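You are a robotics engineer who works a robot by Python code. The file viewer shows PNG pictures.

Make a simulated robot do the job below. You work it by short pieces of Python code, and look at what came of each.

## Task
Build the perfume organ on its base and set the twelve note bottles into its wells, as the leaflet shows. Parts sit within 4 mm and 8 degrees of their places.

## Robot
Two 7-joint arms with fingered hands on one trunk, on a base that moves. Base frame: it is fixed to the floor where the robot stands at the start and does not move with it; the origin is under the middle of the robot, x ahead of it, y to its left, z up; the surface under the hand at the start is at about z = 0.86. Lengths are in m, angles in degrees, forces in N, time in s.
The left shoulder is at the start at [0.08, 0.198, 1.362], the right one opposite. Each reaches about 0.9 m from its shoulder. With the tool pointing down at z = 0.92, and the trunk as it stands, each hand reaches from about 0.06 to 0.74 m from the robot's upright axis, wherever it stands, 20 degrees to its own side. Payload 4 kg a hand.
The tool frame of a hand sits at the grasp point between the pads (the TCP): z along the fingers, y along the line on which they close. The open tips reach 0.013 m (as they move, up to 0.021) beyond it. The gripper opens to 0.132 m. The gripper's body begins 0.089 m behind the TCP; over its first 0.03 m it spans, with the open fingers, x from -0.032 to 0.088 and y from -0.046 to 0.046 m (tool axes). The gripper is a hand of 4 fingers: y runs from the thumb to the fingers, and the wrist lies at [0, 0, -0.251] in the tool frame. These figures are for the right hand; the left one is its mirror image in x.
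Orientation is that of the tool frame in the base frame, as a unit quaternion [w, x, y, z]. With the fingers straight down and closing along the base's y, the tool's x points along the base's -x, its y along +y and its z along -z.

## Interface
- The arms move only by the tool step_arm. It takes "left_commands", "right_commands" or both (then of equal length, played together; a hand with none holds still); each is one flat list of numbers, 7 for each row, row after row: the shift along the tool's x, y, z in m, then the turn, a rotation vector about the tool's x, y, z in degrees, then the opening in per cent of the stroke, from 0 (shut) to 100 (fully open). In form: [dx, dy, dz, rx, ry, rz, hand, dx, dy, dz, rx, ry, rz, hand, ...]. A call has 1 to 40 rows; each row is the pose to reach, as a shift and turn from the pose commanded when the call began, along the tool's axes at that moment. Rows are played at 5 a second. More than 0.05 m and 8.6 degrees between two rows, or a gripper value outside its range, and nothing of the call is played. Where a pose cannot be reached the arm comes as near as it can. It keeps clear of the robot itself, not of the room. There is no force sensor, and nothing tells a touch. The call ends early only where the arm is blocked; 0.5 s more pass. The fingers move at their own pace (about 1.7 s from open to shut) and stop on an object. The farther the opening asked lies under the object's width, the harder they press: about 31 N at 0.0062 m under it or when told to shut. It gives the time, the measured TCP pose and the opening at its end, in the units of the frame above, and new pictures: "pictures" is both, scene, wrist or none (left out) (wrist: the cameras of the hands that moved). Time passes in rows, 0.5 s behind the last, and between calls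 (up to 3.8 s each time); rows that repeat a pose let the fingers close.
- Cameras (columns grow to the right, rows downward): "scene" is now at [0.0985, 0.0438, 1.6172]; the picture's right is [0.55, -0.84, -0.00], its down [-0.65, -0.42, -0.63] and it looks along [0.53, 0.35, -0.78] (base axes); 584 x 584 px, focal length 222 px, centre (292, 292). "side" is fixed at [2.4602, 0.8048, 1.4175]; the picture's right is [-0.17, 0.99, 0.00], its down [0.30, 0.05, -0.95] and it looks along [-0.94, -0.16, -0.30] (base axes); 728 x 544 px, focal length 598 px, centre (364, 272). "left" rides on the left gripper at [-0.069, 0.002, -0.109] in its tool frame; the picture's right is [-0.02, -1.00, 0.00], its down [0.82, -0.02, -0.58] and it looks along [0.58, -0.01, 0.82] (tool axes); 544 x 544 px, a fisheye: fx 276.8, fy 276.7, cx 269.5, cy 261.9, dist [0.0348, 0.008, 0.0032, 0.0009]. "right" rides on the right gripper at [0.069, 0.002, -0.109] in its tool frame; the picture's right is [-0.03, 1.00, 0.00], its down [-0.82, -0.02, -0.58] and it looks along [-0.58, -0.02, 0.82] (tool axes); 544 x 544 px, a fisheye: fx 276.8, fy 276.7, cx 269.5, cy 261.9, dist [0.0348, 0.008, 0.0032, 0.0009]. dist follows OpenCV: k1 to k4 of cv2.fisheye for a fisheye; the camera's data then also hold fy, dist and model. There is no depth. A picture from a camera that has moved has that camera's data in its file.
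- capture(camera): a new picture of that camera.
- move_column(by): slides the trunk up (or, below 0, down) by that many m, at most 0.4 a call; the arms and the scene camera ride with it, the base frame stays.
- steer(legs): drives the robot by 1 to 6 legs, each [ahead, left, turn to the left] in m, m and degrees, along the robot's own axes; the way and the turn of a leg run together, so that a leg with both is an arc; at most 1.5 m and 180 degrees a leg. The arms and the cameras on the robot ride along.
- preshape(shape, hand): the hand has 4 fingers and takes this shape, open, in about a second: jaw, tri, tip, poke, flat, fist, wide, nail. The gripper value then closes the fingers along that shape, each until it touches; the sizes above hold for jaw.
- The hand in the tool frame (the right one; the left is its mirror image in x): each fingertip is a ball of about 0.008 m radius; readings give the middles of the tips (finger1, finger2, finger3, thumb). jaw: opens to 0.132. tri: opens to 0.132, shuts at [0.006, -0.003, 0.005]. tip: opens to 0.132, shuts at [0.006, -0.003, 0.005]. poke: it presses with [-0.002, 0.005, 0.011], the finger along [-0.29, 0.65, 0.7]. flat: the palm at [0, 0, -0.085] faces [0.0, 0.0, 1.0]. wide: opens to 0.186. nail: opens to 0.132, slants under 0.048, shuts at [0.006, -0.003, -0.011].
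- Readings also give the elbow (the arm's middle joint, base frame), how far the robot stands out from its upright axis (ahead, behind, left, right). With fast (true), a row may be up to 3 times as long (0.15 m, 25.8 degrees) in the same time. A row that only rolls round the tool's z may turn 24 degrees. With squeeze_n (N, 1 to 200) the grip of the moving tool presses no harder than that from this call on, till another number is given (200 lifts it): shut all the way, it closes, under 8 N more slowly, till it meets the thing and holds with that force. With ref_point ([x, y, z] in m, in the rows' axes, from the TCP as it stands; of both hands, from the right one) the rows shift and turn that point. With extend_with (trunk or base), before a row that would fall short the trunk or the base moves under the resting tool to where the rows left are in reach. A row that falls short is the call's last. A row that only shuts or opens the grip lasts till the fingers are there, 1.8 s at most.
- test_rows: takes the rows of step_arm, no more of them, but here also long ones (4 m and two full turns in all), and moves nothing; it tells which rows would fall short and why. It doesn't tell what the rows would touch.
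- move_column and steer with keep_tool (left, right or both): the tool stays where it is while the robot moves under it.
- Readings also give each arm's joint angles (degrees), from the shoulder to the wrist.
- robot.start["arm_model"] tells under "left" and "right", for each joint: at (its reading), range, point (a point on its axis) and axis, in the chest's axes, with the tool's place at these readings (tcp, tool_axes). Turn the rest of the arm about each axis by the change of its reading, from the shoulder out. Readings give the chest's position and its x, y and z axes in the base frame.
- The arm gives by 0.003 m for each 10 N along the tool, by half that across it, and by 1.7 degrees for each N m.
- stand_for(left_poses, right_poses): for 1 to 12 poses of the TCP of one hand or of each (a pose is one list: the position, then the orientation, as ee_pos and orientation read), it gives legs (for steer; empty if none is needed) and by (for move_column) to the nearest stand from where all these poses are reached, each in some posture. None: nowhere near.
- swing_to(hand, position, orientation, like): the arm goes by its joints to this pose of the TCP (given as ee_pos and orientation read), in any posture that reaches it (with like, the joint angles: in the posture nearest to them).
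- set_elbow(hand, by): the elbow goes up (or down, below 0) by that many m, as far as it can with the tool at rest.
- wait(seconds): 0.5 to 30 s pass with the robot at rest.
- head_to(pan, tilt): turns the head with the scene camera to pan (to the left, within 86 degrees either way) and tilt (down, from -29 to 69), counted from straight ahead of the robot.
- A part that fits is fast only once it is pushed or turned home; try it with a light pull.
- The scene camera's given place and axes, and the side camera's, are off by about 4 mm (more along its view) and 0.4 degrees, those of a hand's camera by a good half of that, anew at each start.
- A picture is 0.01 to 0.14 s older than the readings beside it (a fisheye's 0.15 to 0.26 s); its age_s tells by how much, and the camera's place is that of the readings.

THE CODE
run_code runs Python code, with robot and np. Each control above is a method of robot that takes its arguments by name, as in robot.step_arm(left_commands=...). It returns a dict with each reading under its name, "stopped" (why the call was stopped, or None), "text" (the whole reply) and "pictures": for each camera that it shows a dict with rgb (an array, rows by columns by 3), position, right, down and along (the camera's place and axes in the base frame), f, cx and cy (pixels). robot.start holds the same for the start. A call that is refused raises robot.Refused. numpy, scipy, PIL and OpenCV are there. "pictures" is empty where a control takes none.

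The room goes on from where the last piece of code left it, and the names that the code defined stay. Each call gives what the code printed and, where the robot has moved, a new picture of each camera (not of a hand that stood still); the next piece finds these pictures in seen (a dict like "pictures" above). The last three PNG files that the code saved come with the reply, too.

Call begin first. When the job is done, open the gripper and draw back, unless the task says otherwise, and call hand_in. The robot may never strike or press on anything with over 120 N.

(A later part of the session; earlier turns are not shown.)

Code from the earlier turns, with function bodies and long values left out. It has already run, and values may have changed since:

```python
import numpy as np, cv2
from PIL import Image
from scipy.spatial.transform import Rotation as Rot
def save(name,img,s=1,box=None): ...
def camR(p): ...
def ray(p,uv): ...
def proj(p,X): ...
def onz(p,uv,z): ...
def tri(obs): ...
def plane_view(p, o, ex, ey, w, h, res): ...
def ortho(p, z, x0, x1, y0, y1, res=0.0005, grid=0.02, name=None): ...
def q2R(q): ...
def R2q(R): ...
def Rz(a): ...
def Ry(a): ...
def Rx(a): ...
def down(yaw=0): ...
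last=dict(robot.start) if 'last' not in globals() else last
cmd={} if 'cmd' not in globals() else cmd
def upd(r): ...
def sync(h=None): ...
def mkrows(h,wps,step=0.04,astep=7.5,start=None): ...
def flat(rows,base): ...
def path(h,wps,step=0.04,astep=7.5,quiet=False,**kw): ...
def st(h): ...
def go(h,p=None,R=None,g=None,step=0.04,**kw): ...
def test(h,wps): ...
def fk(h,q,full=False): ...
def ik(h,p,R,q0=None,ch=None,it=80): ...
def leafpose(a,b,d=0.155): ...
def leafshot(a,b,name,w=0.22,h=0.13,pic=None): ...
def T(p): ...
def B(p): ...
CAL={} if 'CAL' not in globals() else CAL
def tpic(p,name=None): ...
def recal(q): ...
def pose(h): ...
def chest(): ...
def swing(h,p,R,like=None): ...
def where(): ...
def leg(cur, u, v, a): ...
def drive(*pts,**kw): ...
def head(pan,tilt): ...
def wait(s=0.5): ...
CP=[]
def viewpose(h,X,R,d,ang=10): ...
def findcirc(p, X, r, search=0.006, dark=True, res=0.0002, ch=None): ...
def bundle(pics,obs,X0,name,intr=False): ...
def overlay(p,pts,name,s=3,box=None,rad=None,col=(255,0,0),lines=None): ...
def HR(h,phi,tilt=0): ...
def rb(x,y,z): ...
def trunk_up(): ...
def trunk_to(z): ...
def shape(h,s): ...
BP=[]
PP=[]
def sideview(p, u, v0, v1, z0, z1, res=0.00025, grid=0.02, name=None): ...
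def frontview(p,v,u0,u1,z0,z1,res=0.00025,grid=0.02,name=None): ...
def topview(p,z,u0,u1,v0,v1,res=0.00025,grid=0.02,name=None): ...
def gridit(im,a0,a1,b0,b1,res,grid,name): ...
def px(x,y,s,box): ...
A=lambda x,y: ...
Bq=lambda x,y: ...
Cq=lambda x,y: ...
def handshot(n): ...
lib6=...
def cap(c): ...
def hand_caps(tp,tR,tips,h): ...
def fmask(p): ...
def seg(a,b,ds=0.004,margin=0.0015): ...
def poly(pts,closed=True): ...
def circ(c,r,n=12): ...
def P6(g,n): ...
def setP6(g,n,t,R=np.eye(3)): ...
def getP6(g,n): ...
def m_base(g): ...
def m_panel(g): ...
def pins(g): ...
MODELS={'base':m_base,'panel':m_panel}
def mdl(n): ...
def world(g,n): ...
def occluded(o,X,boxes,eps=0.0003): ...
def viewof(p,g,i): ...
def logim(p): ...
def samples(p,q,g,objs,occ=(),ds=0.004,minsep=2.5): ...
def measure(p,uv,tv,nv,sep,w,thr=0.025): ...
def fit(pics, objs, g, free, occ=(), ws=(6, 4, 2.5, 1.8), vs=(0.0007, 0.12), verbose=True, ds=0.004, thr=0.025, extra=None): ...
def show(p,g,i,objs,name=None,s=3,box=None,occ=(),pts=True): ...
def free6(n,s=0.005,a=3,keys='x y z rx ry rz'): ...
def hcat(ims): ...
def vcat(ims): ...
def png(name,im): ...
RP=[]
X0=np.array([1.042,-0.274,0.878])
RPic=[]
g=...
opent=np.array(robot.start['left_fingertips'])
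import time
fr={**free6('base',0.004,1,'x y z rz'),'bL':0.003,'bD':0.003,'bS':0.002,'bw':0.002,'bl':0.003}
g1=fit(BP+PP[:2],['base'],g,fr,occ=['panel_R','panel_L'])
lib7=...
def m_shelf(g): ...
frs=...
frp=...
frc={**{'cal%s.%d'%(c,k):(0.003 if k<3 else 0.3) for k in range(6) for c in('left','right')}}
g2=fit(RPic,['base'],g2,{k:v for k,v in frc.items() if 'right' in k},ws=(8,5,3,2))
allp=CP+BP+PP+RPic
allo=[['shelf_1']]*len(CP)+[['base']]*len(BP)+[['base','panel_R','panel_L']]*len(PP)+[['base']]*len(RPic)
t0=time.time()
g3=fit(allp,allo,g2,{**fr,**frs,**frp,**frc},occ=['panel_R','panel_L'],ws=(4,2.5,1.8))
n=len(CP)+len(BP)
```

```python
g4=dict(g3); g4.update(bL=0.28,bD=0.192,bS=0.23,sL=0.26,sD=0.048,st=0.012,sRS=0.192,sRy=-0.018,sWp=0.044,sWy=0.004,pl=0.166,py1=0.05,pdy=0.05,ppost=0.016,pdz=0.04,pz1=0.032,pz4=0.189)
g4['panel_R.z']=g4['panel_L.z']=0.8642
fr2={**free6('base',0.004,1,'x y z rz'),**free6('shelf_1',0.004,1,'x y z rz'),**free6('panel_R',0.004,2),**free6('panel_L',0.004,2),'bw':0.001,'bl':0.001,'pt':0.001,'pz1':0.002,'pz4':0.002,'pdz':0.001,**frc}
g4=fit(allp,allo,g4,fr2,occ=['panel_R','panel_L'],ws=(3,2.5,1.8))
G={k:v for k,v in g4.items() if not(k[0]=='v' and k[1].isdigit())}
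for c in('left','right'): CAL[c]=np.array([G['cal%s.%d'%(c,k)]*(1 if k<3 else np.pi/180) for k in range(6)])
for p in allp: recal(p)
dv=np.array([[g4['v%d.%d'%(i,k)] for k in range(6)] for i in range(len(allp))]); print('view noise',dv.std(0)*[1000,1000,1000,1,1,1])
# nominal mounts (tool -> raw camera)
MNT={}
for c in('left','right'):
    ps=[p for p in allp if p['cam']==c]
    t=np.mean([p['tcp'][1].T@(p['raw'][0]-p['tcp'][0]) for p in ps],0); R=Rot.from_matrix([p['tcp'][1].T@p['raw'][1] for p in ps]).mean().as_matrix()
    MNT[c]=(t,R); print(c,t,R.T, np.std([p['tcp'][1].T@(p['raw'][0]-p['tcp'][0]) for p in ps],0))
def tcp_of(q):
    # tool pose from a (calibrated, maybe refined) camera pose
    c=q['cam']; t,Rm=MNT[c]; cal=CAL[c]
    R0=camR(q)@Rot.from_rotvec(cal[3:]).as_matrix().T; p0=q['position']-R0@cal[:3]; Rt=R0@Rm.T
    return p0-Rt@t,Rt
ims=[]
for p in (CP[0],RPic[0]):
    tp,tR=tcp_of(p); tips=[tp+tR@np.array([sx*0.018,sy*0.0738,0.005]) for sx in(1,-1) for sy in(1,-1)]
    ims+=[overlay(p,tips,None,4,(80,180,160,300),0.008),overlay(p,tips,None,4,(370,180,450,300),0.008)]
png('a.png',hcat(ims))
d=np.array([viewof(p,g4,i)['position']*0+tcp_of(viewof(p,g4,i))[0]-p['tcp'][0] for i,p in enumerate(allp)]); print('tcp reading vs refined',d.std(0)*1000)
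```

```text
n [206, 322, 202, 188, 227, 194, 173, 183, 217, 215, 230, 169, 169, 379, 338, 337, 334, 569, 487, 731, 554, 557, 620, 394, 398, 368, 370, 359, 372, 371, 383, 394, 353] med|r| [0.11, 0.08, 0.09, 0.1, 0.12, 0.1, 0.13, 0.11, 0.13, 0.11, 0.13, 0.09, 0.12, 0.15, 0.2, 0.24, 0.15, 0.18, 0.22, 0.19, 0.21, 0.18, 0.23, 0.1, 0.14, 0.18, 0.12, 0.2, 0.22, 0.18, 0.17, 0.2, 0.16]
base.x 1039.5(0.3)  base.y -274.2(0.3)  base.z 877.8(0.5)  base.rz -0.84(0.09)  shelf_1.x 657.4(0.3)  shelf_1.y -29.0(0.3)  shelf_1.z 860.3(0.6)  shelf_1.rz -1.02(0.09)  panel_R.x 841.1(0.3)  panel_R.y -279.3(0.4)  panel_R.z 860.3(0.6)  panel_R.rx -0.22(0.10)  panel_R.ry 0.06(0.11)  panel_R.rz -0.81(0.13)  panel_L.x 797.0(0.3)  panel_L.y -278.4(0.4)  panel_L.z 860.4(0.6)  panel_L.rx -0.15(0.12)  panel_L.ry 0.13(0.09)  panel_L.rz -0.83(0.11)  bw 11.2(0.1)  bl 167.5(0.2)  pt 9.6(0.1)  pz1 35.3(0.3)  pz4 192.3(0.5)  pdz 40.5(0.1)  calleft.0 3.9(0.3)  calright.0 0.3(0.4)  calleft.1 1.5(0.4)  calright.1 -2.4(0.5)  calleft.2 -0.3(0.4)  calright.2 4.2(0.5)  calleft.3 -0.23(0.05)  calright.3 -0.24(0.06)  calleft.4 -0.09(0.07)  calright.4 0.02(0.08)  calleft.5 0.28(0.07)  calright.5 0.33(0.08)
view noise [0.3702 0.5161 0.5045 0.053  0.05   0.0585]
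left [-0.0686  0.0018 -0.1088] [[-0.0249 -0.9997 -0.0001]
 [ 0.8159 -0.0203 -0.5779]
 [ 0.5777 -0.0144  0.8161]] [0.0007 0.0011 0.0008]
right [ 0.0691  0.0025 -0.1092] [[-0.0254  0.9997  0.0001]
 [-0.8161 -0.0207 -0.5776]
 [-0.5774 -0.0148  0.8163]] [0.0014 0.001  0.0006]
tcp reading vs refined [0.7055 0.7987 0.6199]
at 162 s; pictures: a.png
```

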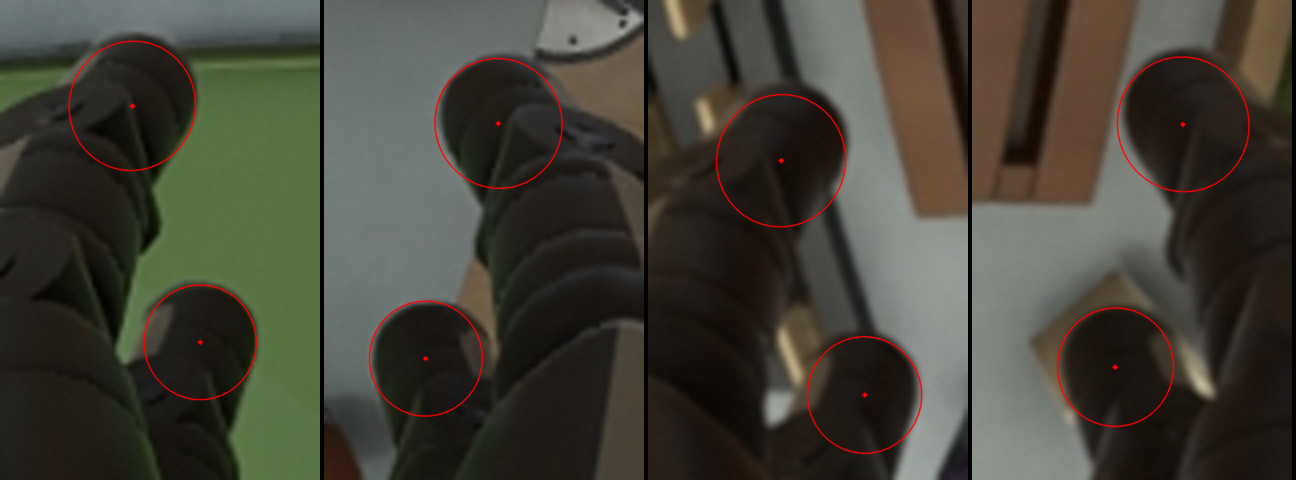

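```python
VS=(0.0006,0.07)
def locate(h,objs,occ=(),set_=True,ws=(4,2.5,1.8),w=True):
    if w: wait()
    p=cap(h); gg=fit([p],objs,G,{},occ=occ,ws=ws,vs=VS,verbose=False); q=viewof(p,gg,0); tp,tR=tcp_of(q)
    print('locate',h,tp,'off cmd mm',((tp-cmd[h][0])*1000).round(1),'deg',np.degrees(Rot.from_matrix(tR@cmd[h][1].T).as_rotvec()).round(2),'n',len(fit.r[0]),'med',round(float(np.median(np.abs(fit.r[0]))),2))
    if set_: cmd[h]=(tp,tR)
    locate.last=(p,gg); return p,gg
def grasp_panel_pose(n,h='left',tilt=8):
    t,R=P6(G,n); ztop=G['pz1']+2*G['pdz']
    Rg=Rz(G[n+'.rz'])@HR(h,90,tilt)
    mid=t+R@np.array([0,0.040,ztop-0.008])
    return mid-0.005*Rg[:,2],Rg
pg,Rg=grasp_panel_pose('panel_R'); print(pg)
go('left',[0.843,-0.36,1.05],Rg,g=15)
go('left',pg+[0.002,0,0]-0.045*Rg[:,2],Rg)
p,gg=locate('left',['base','panel_R','panel_L'])
go('left',pg+[0.002,0,0]-0.028*Rg[:,2],Rg,step=0.01)
p,gg=locate('left',['base','panel_R','panel_L'],set_=False)
show(p,gg,0,['base','panel_R','panel_L'],'a.png',3,(100,20,440,400)); print(last['left_fingertips'],last['chest position'])
```

```text
[ 0.8418 -0.2396  0.9735]
left at [ 0.8436 -0.3612  1.0493] err mm [ 0.6 -1.2 -0.7] deg [0.1 0.  0.1] w 0.0626 q [-8.0, -20.1, 72.9, 63.7, 51.7, -138.6, -29.8]
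left at [ 0.8451 -0.2469  1.0177] err mm [ 1.4 -1.1 -0.4] deg [ 0.2 -0.1  0.1] w 0.021 q [-6.1, 11.0, 50.8, 45.1, 41.4, -122.2, -42.1]
locate left [ 0.8444 -0.2465  1.0172] off cmd mm [ 0.6 -0.6 -0.9] deg [0.22 0.02 0.02] n 477 med 0.29
left at [ 0.8428 -0.2463  1.0044] err mm [-1.  -2.8  3.1] deg [ 0.1 -0.  -0. ] w 0.021 q [-5.9, 11.7, 48.6, 44.8, 39.9, -119.6, -43.9]
locate left [ 0.843  -0.2437  1.0032] off cmd mm [-0.8 -0.3  1.9] deg [ 0.06  0.02 -0.05] n 420 med 0.28
[[-0.0178, 0.018, 0.0048], [0.0174, 0.0181, 0.0046], [0.0183, -0.018, 0.0049], [-0.0181, -0.0178, 0.0055]] [1.2176, -0.4718, 1.4254]
at 168 s; pictures: scene, left, side, a.png
```

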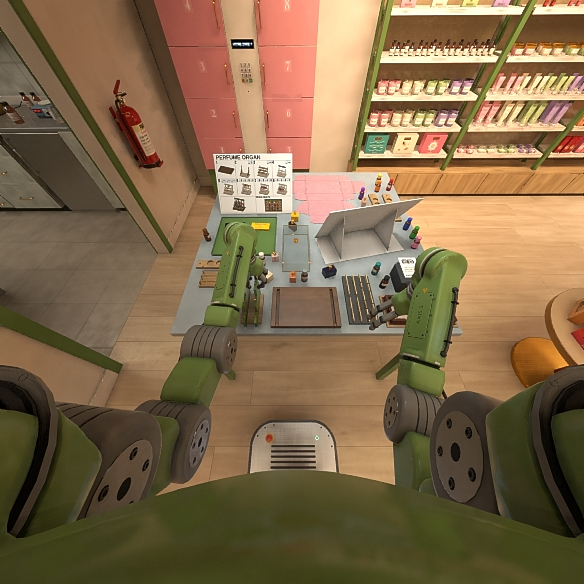

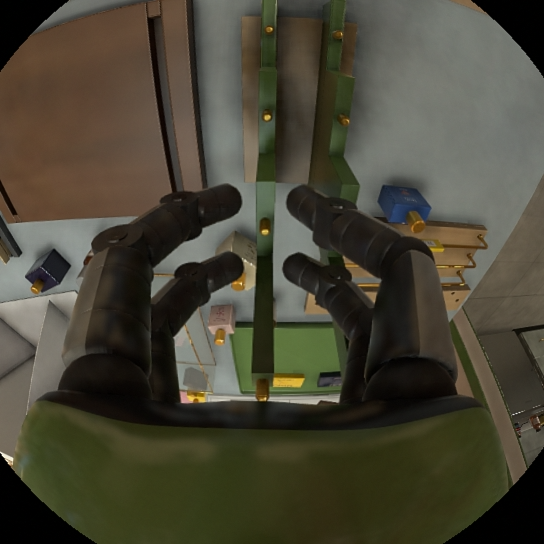

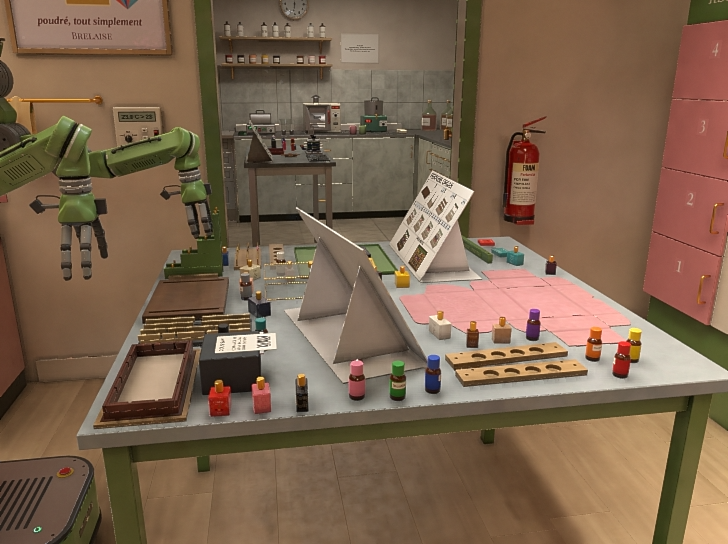

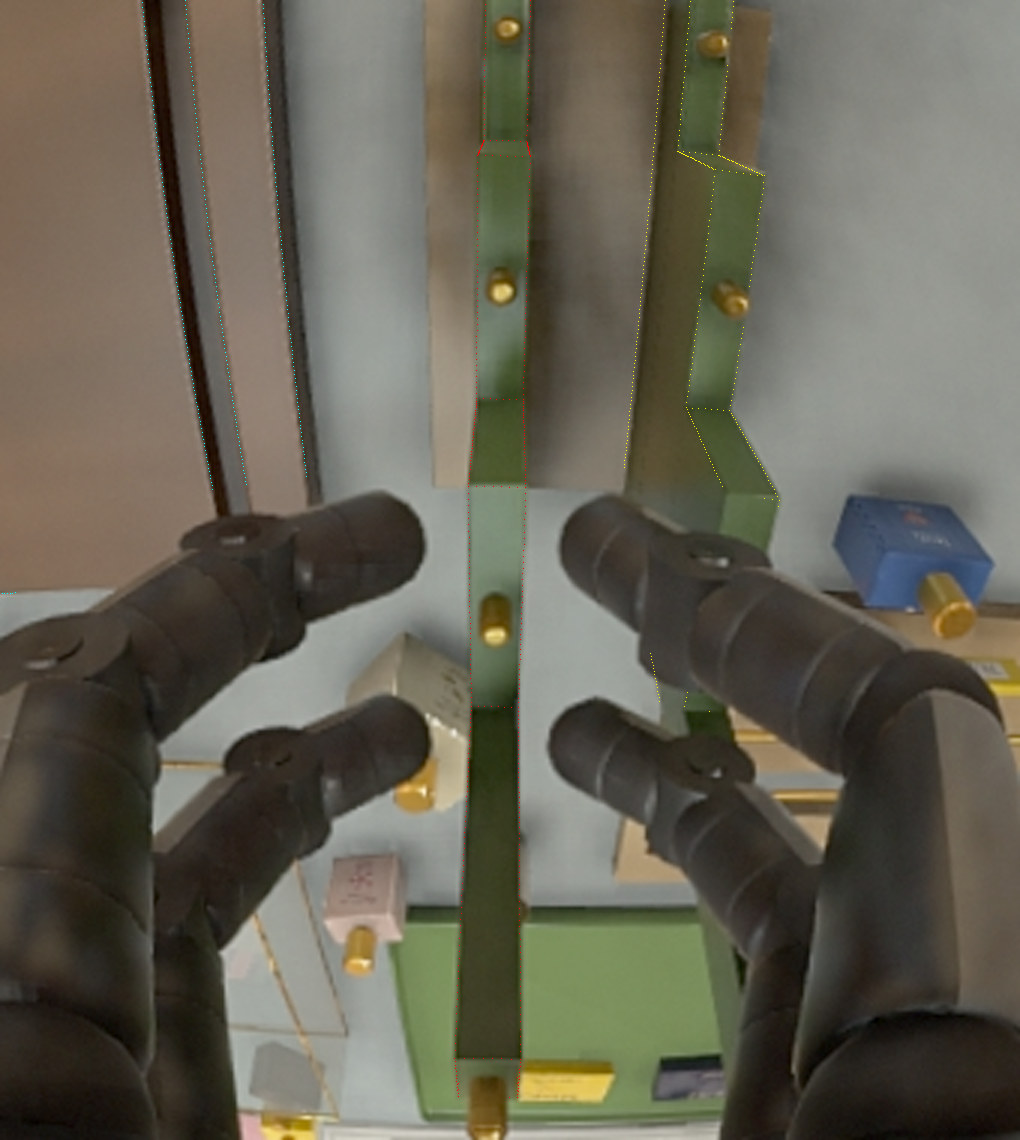

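```python
go('left',pg+[0.002,0,0]-0.010*Rg[:,2],Rg,step=0.006)
p,gg=locate('left',['base','panel_R','panel_L'],set_=False)
go('left',pg+[0.002,0,-0.001],Rg,step=0.004)
p,gg=locate('left',['base','panel_R','panel_L'],set_=False)
show(p,gg,0,['base','panel_R','panel_L'],'a.png',3,(100,0,440,400))
```

```text
left at [ 0.8441 -0.2423  0.9848] err mm [ 0.3 -1.4  1.4] deg [ 0.1 -0.  -0. ] w 0.021 q [-6.0, 13.1, 45.4, 44.0, 37.7, -115.8, -45.9]
locate left [ 0.8438 -0.24    0.9852] off cmd mm [-0.   1.   1.8] deg [ 0.08  0.05 -0.04] n 361 med 0.31
left at [ 0.8443 -0.2412  0.9737] err mm [ 0.5 -1.6  1.2] deg [ 0.1  0.1 -0. ] w 0.021 q [-6.1, 13.6, 43.7, 43.7, 36.5, -113.5, -47.1]
locate left [ 0.8442 -0.2396  0.9736] off cmd mm [ 0.3 -0.   1.1] deg [ 0.08  0.07 -0.01] n 336 med 0.39
at 171 s; pictures: scene, left, side, a.png
```

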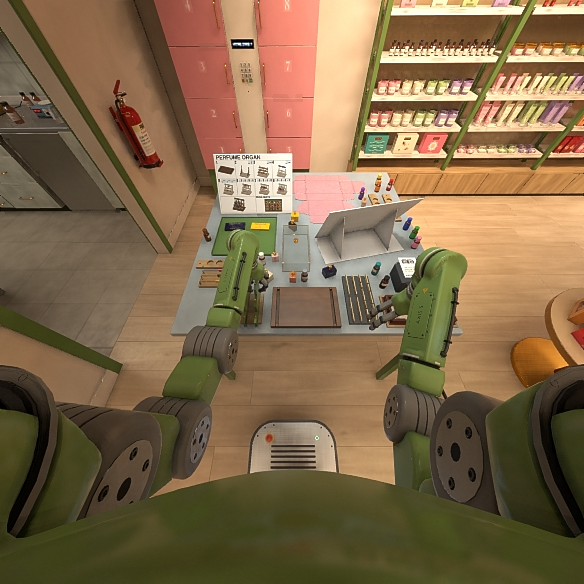

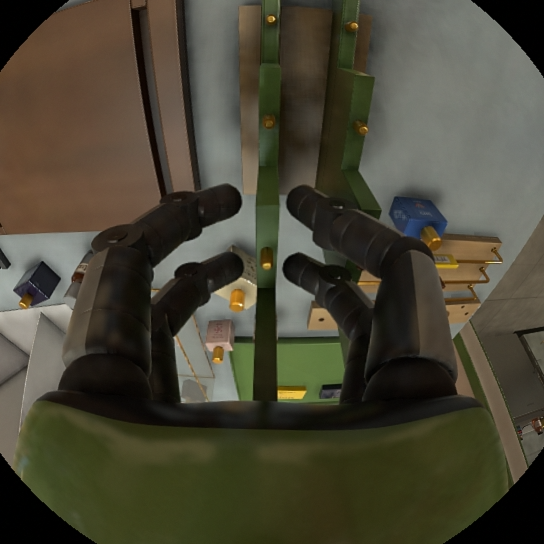

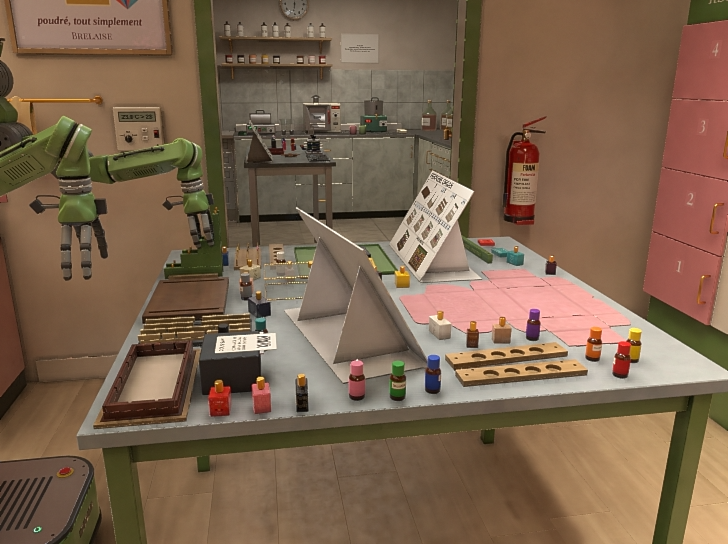

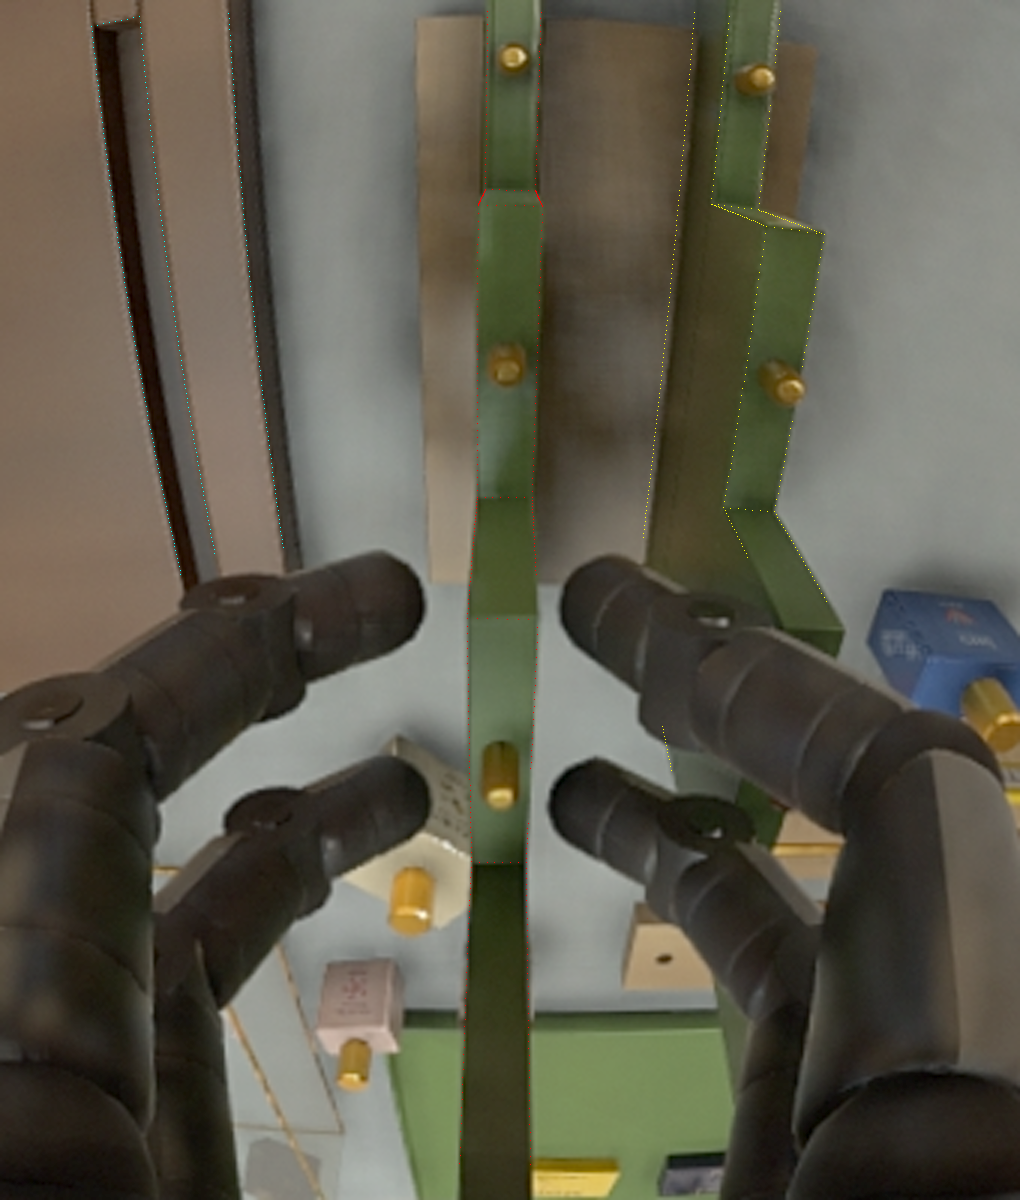

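```python
go('left',pg+[0.0002,0,-0.001],Rg,g=11)
go('left',g=0,squeeze_n=25)
print(last['left_fingertips'])
wait(); p=cap('left')
g1=fit([p],['base','panel_R','panel_L'],G,free6('panel_R',0.002,1.5),vs=VS,ws=(4,2.5,1.8))
a=show(p,g1,0,['base','panel_R','panel_L'],None,2,(100,0,440,400))
go('left',cmd['left'][0]+[0,0,0.012],step=0.004)
go('left',cmd['left'][0]+[0,0,0.025],step=0.008)
wait(); p2=cap('left')
png('a.png',hcat([a,cv2.resize(p2['rgb'][0:400,100:440],None,fx=2,fy=2)])); print(last['left_fingertips'])
```

```text
left at [ 0.8427 -0.2403  0.9752] err mm [ 0.7 -0.7  2.7] deg [ 0.1  0.1 -0. ] w 0.0153 q [-5.9, 13.5, 43.7, 43.8, 36.6, -113.6, -47.2]
left at [ 0.8423 -0.2404  0.9749] err mm [ 0.3 -0.8  2.4] deg [ 0.1  0.1 -0. ] w 0.0131 q [-5.8, 13.4, 43.8, 43.8, 36.6, -113.5, -47.3]
[[-0.0179, 0.0087, 0.0034], [0.0183, 0.0086, 0.0028], [0.0174, -0.0105, 0.0032], [-0.018, -0.0093, 0.0025]]
n [321] med|r| [0.24]
panel_R.x 841.1(0.4)  panel_R.y -279.6(0.8)  panel_R.z 861.5(0.7)  panel_R.rx -0.15(0.67)  panel_R.ry -0.47(0.27)  panel_R.rz -1.37(0.26)
left at [ 0.8434 -0.2423  0.9858] err mm [ 1.4 -2.7  1.3] deg [ 0.1  0.  -0. ] w 0.0131 q [-5.9, 12.8, 45.7, 44.1, 37.7, -115.7, -46.0]
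left at [ 0.8414 -0.2412  1.0115] err mm [-0.6 -1.7  2. ] deg [ 0.1  0.1 -0. ] w 0.0131 q [-5.8, 12.6, 49.4, 43.7, 40.3, -120.4, -43.6]
[[-0.0179, 0.0087, 0.0034], [0.0183, 0.0086, 0.0028], [0.0174, -0.0105, 0.0032], [-0.018, -0.0093, 0.0025]]
at 175 s; pictures: scene, left, side, a.png
```

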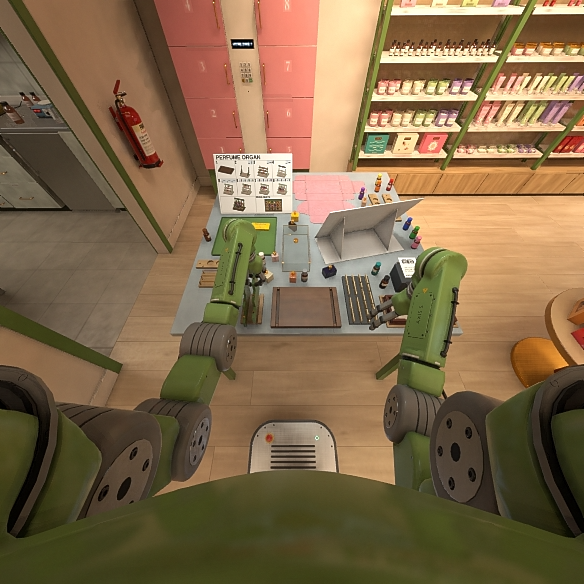

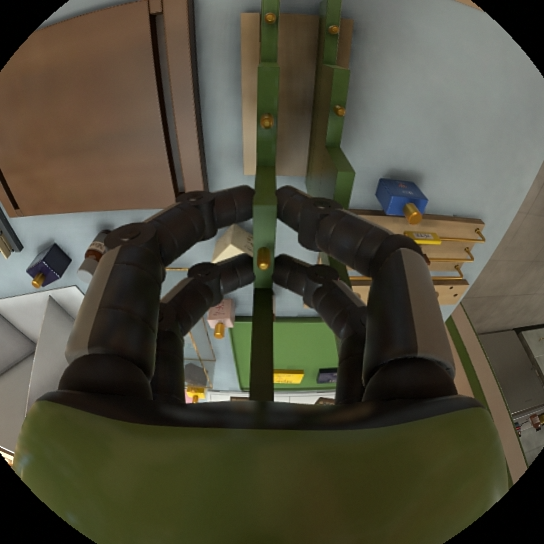

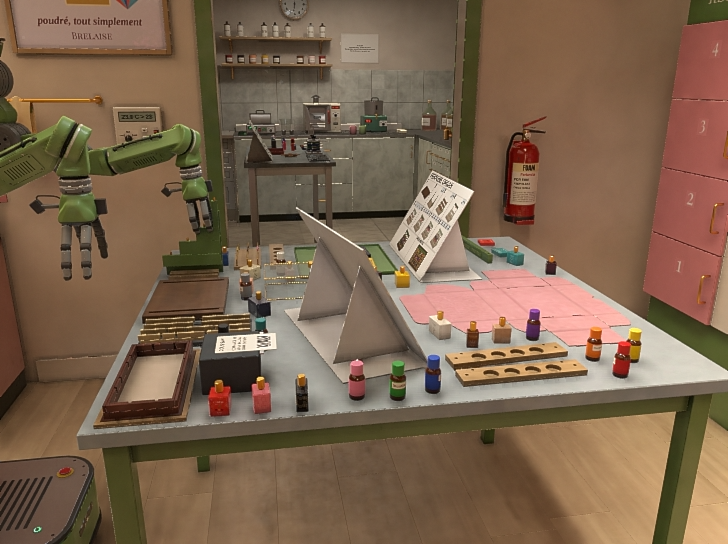

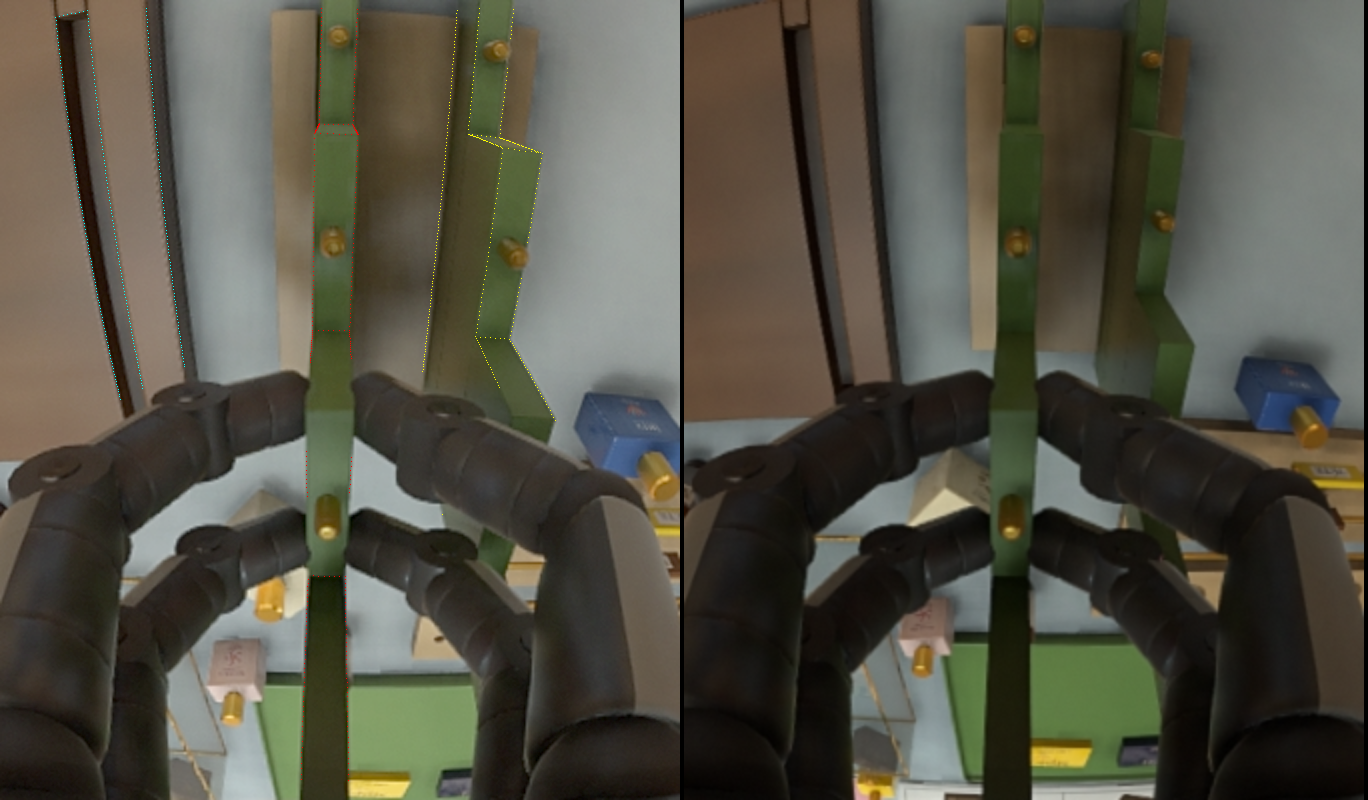

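```python
HELD={}
def hold(h,n,p,gg,i=0):
    tp,tR=tcp_of(viewof(p,gg,i)); t,R=P6(gg,n); HELD[h]=(n,tR.T@(t-tp),tR.T@R); print('in hand',HELD[h][1],Rot.from_matrix(HELD[h][2]).as_euler('xyz',degrees=True))
def predict(h,g_,tcp=None):
    n,t,R=HELD[h]; tp,tR=tcp or cmd[h]; setP6(g_,n,tp+tR@t,tR@R)
def tool_for(h,t,R):
    n,th,Rh=HELD[h]; tR=R@Rh.T; return t-tR@th,tR
hold('left','panel_R',p,g1)
def slot_pose(side,dz=0,dy=0,dx=0,pitch=0,roll=0):
    t,R=P6(G,'base'); return t+R@np.array([side*0.115+dx,dy,dz]),R@Rx(pitch)@Ry(roll)
go('right',[1.36,-0.42,1.03],HR('right',110,10))
tp,tR=tool_for('left',*slot_pose(1,0.03))
path('left',[(cmd['left'][0]+[0,0,0.01],None),(tp,tR)],step=0.025)
Ro=HR('right',160,35); print(ik('right',[1.29,-0.33,0.96],Ro))
go('right',[1.29,-0.33,0.96],Ro)
wait(); pl=cap('left'); pr=cap('right')
g1=dict(G); predict('left',g1,tcp_of(pl))
png('a.png',hcat([show(pl,g1,0,['base','panel_R'],None,2,(100,0,440,400)),show(pr,g1,0,['base','panel_R'],None,2,(100,0,440,420))]))
```

```text
in hand [-0.0558 -0.0004  0.1053] [171.7371   0.5877  90.4804]
right at [ 1.3623 -0.4203  1.0309] err mm [ 2.3 -0.3  0.9] deg [ 0.2 -0.2  0.2] w 0.1304 q [30.9, -26.8, 78.2, 60.6, 138.8, 133.3, -8.2]
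left at [ 1.1563 -0.2379  1.0209] err mm [ 0.1 -2.1  0.9] deg [-0. -0. -0.] w 0.0125 q [-35.8, 69.9, -0.8, 14.9, 22.2, -92.6, -25.5]
(array([ 30.0805,  31.0308, -14.4922,  88.0899, 162.    , 139.2394, -53.7326]), np.float64(0.006702479774286391))
right at [ 1.2884 -0.3299  0.964 ] err mm [-1.6  0.1  4. ] deg [0.2 0.1 0.3] w 0.1304 q [30.5, 10.5, 28.4, 64.5, 164.7, 136.6, -52.9]
at 183 s; pictures: scene, right, left, side, a.png
```

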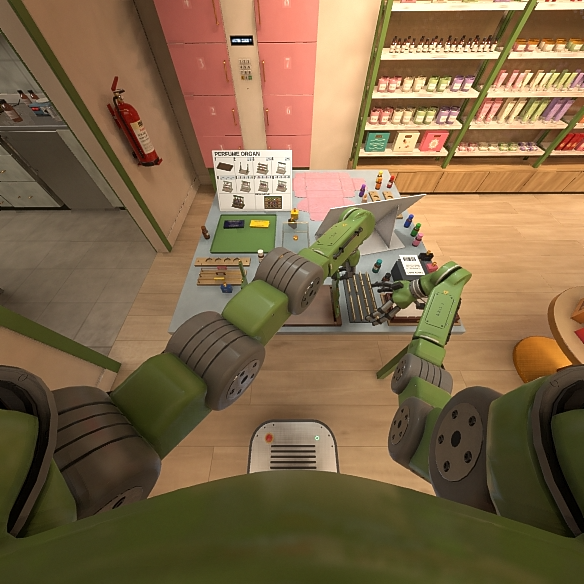

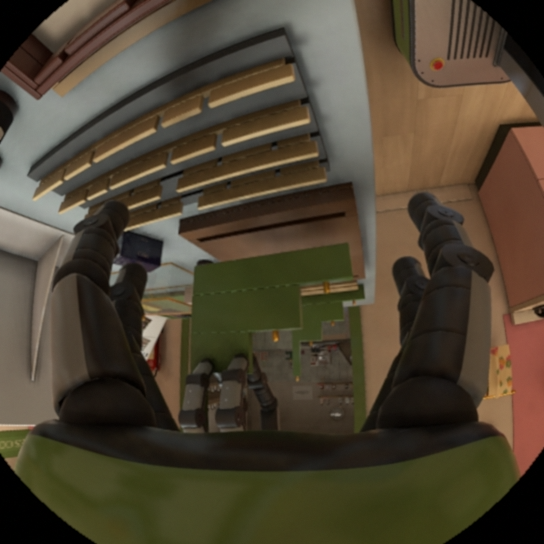

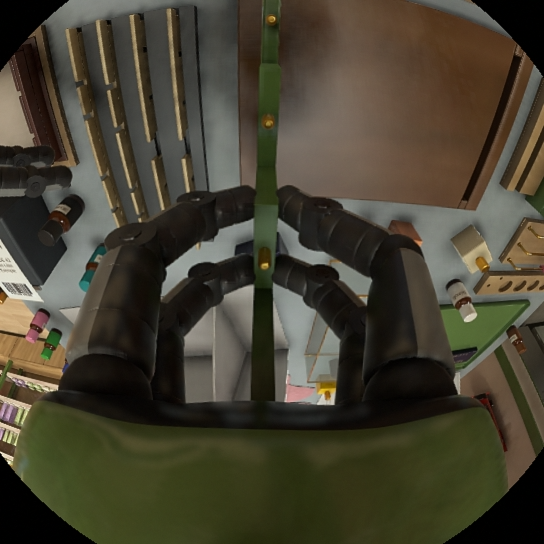

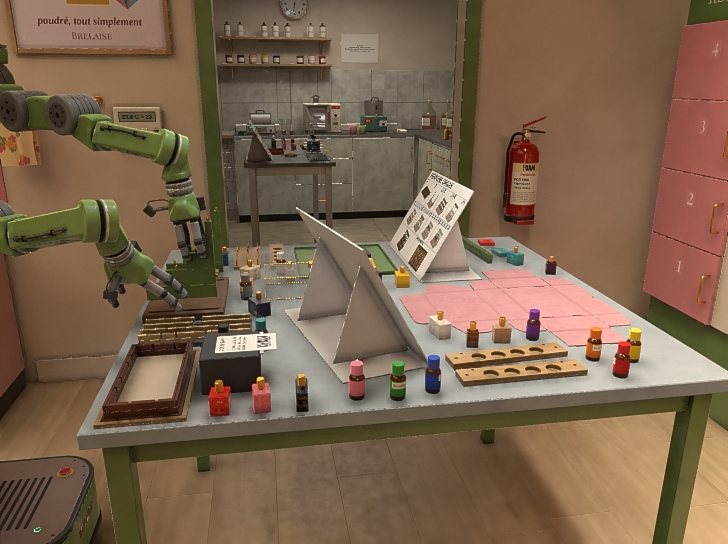

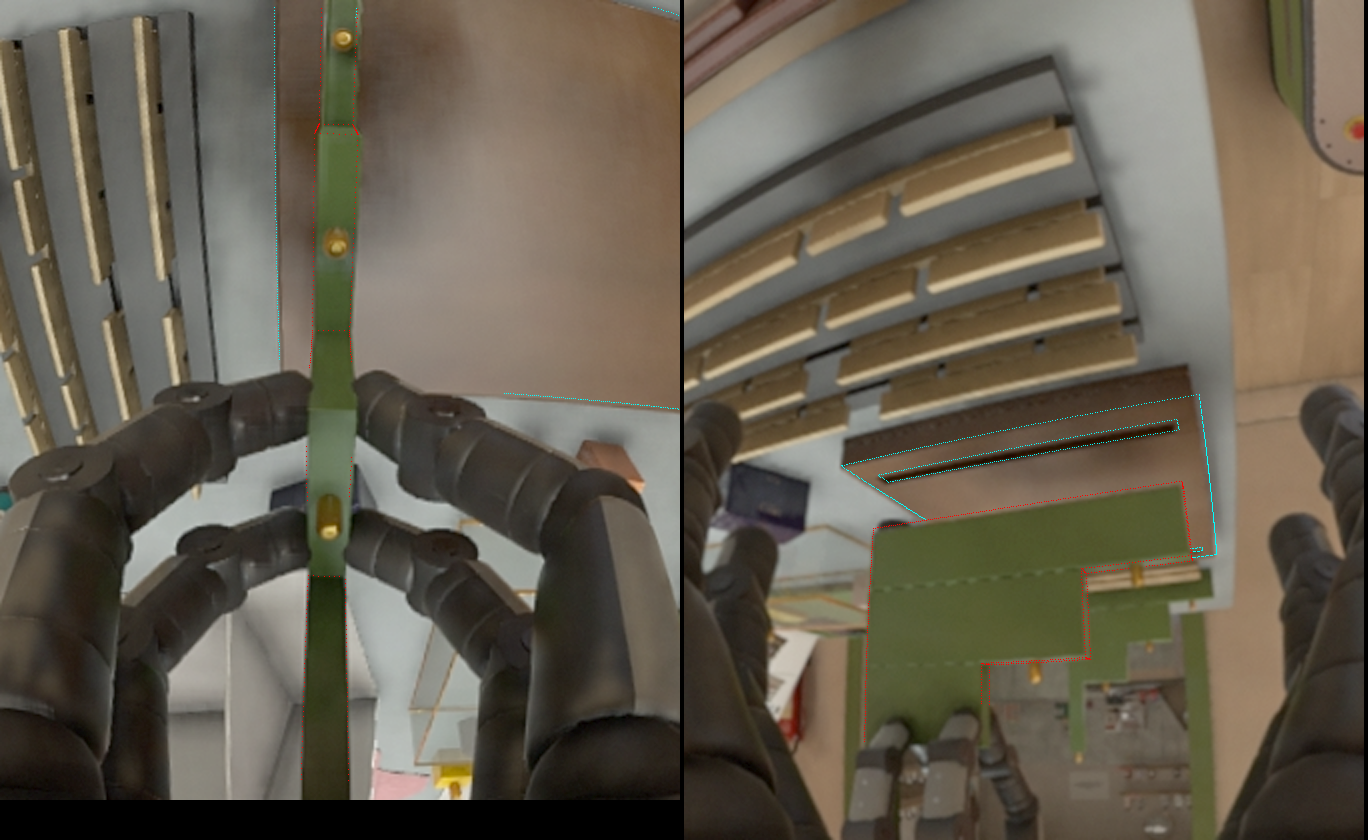

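```python
drive((1.03,-0.81,90),keep_tool='both'); st('left'); st('right')
def rel(g_,a,b):
    ta,Ra=P6(g_,a); tb,Rb=P6(g_,b); return Rb.T@(ta-tb),Rot.from_matrix(Rb.T@Ra).as_euler('xyz',degrees=True)
def look2(h,objs,free=None,occ=(),cams=('left','right'),ws=(4,2.5,1.8),sig=(0.002,1.0),verbose=True):
    wait(); ps=[cap(c) for c in cams]; i=cams.index(h); g1=dict(G); predict(h,g1,tcp_of(ps[i])); n=HELD[h][0]
    g1=fit(ps,objs,g1,{**free6(n,*sig),**(free or {})},occ=occ,vs=VS,ws=ws,verbose=verbose)
    look2.last=(ps,g1); return ps,g1
ps,g1=look2('left',['base','panel_R'],{'pz1':0.003,'pz4':0.003},ws=(5,4,2.5,1.8))
print(rel(g1,'panel_R','base'))
png('a.png',hcat([show(ps[0],g1,0,['base','panel_R'],None,2,(200,0,540,400)),show(ps[1],g1,1,['base','panel_R'],None,3,(160,160,390,420))]))
```

```text
robot [ 1.032 -0.809 90.1  ] out [0.601, 0.275, 0.29, 0.456]
left at [ 1.1585 -0.2366  1.0216] err mm [0. 0. 0.] deg [0. 0. 0.] w 0.0124 q [-35.7, 30.3, 59.9, 1.2, 26.5, -102.2, -22.6]
right at [ 1.2889 -0.3298  0.9639] err mm [0. 0. 0.] deg [0. 0. 0.] w 0.1304 q [29.4, -5.6, 34.5, 78.8, 162.0, 141.4, -52.3]
n [281, 320] med|r| [0.2, 0.25]
panel_R.x 1155.9(0.3)  panel_R.y -274.8(0.4)  panel_R.z 911.1(0.2)  panel_R.rx 0.39(0.21)  panel_R.ry -0.04(0.21)  panel_R.rz -0.93(0.22)  pz1 32.5(0.4)  pz4 192.3(3.0)
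(array([0.1164, 0.0011, 0.0333]), array([ 0.3908, -0.0444, -0.0864]))
at 187 s; pictures: scene, side, a.png
```

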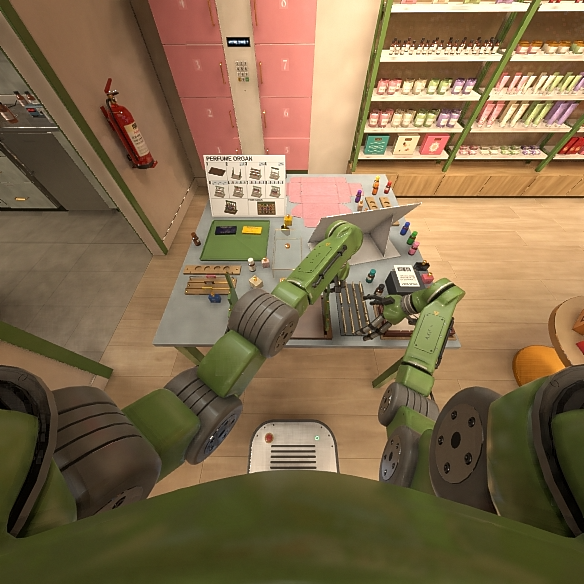

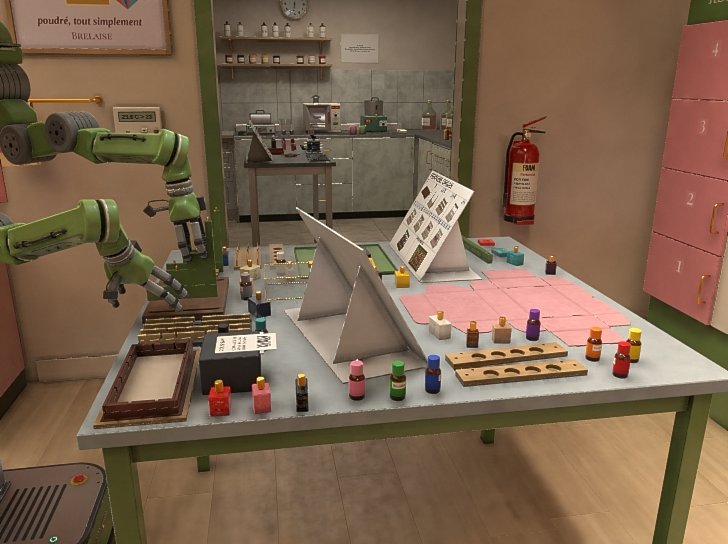

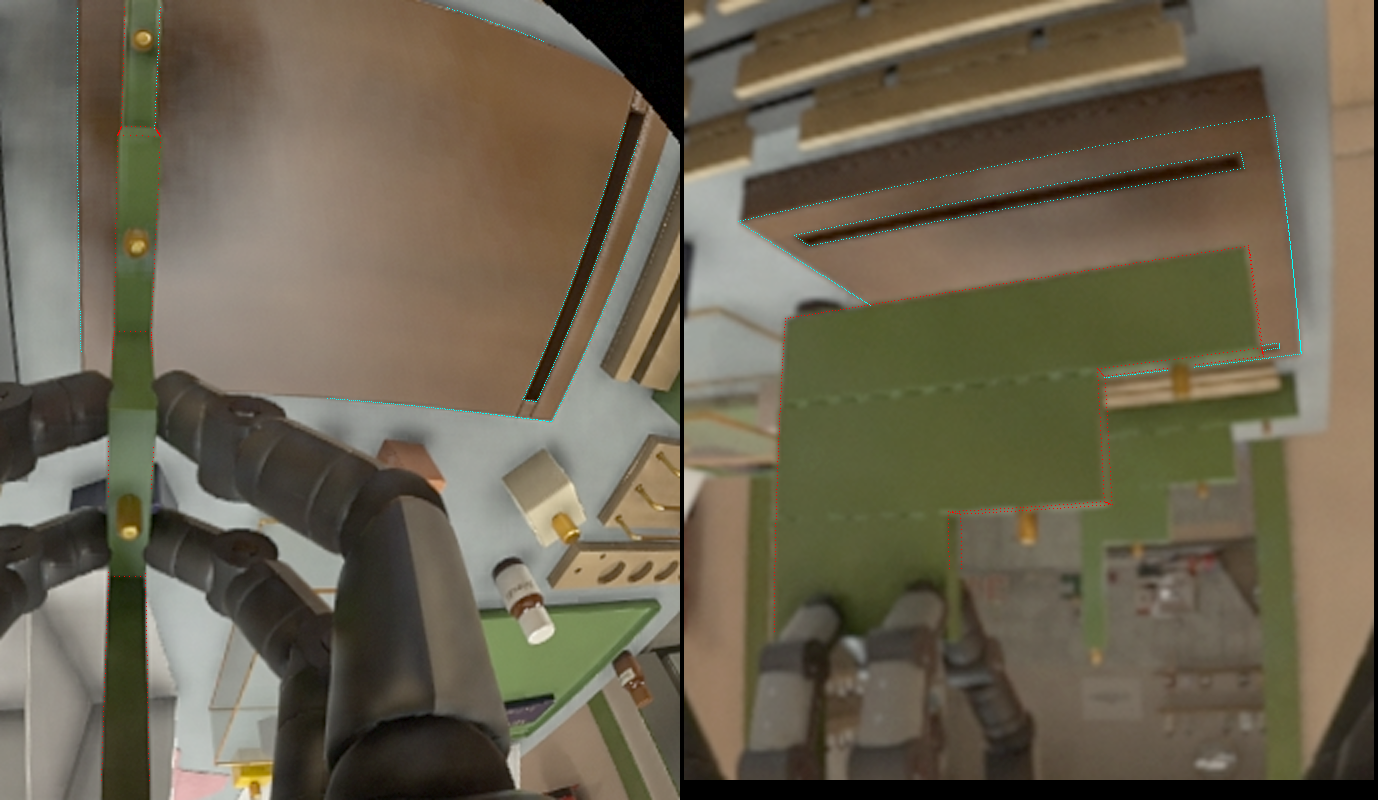

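```python
G['pz1']=0.0325; G['pz4']=0.1895; G['panel_L.z']+=0.0028
hold('left','panel_R',ps[0],g1)
def servo(h,target,objs,n=3,tol=0.0003,atol=0.15,step=0.006,first=True,**kw):
    tT,RT=target; nm=HELD[h][0]
    for k in range(n):
        ps,g1=look2(h,objs,verbose=False,**kw); i=[p['cam'] for p in ps].index(h)
        tp,tR=tcp_of(viewof(ps[i],g1,i)); t,R=P6(g1,nm); HELD[h]=(nm,tR.T@(t-tp),tR.T@R)
        e=t-tT; a=np.degrees(Rot.from_matrix(R@RT.T).as_rotvec())
        print(' servo err mm',(e*1000).round(2),'deg',a.round(2),'med',[round(float(np.median(np.abs(r))),2) for r in fit.r],'inhand',(HELD[h][1]*1000).round(1))
        if (np.abs(e[:2]).max()<tol and abs(e[2])<0.001 and np.abs(a).max()<atol*2 and abs(a[2])<atol) or k==n-1: break
        cmd[h]=(tp,tR); go(h,*tool_for(h,tT,RT),step=step,quiet=True)
    cmd[h]=(tp,tR)
    return ps,g1
ps,g1=servo('left',slot_pose(1,0.012,0.0015,pitch=2.5),['base','panel_R'],n=2)
ps,g1=servo('left',slot_pose(1,0.006,0.0015,pitch=2.5),['base','panel_R'],n=5)
st('left')
png('a.png',hcat([show(ps[0],g1,0,['base','panel_R'],None,2,(200,0,540,400)),show(ps[1],g1,1,['base','panel_R'],None,3,(160,160,390,420))]))
```

```text
in hand [-0.0545 -0.001   0.1032] [172.1247   0.6097  90.7747]
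 servo err mm [ 1.44 -0.82 21.35] deg [-2.03 -0.03 -0.36] med [0.21, 0.2] inhand [-54.6  -0.9 102.6]
 servo err mm [-1.01  1.01  0.74] deg [0.07 0.21 0.33] med [0.2, 0.39] inhand [-54.4  -1.3 103.4]
 servo err mm [-0.97  1.33  6.63] deg [0.14 0.25 0.37] med [0.2, 0.36] inhand [-54.3  -1.4 103.5]
 servo err mm [ 0.78 -0.75 -0.81] deg [ 0.07 -0.3  -0.32] med [0.17, 0.34] inhand [-54.6  -0.9 103.5]
 servo err mm [-1.03 -0.    0.37] deg [-0.23  0.12  0.37] med [0.17, 0.41] inhand [-54.3  -1.2 103.6]
 servo err mm [-0.04 -1.05 -0.5 ] deg [-0.28  0.17 -0.24] med [0.17, 0.38] inhand [-54.3  -1.1 104. ]
 servo err mm [-0.17  0.56  0.28] deg [ 0.19 -0.17 -0.21] med [0.19, 0.4] inhand [-54.3  -1.1 103.4]
left at [ 1.1562 -0.239   0.9963] err mm [0.1 0.2 0.7] deg [ 0.  -0.1  0.1] w 0.0124 q [-36.2, 25.0, 61.2, 3.8, 23.4, -97.8, -23.7]
at 195 s; pictures: scene, left, side, a.png
```

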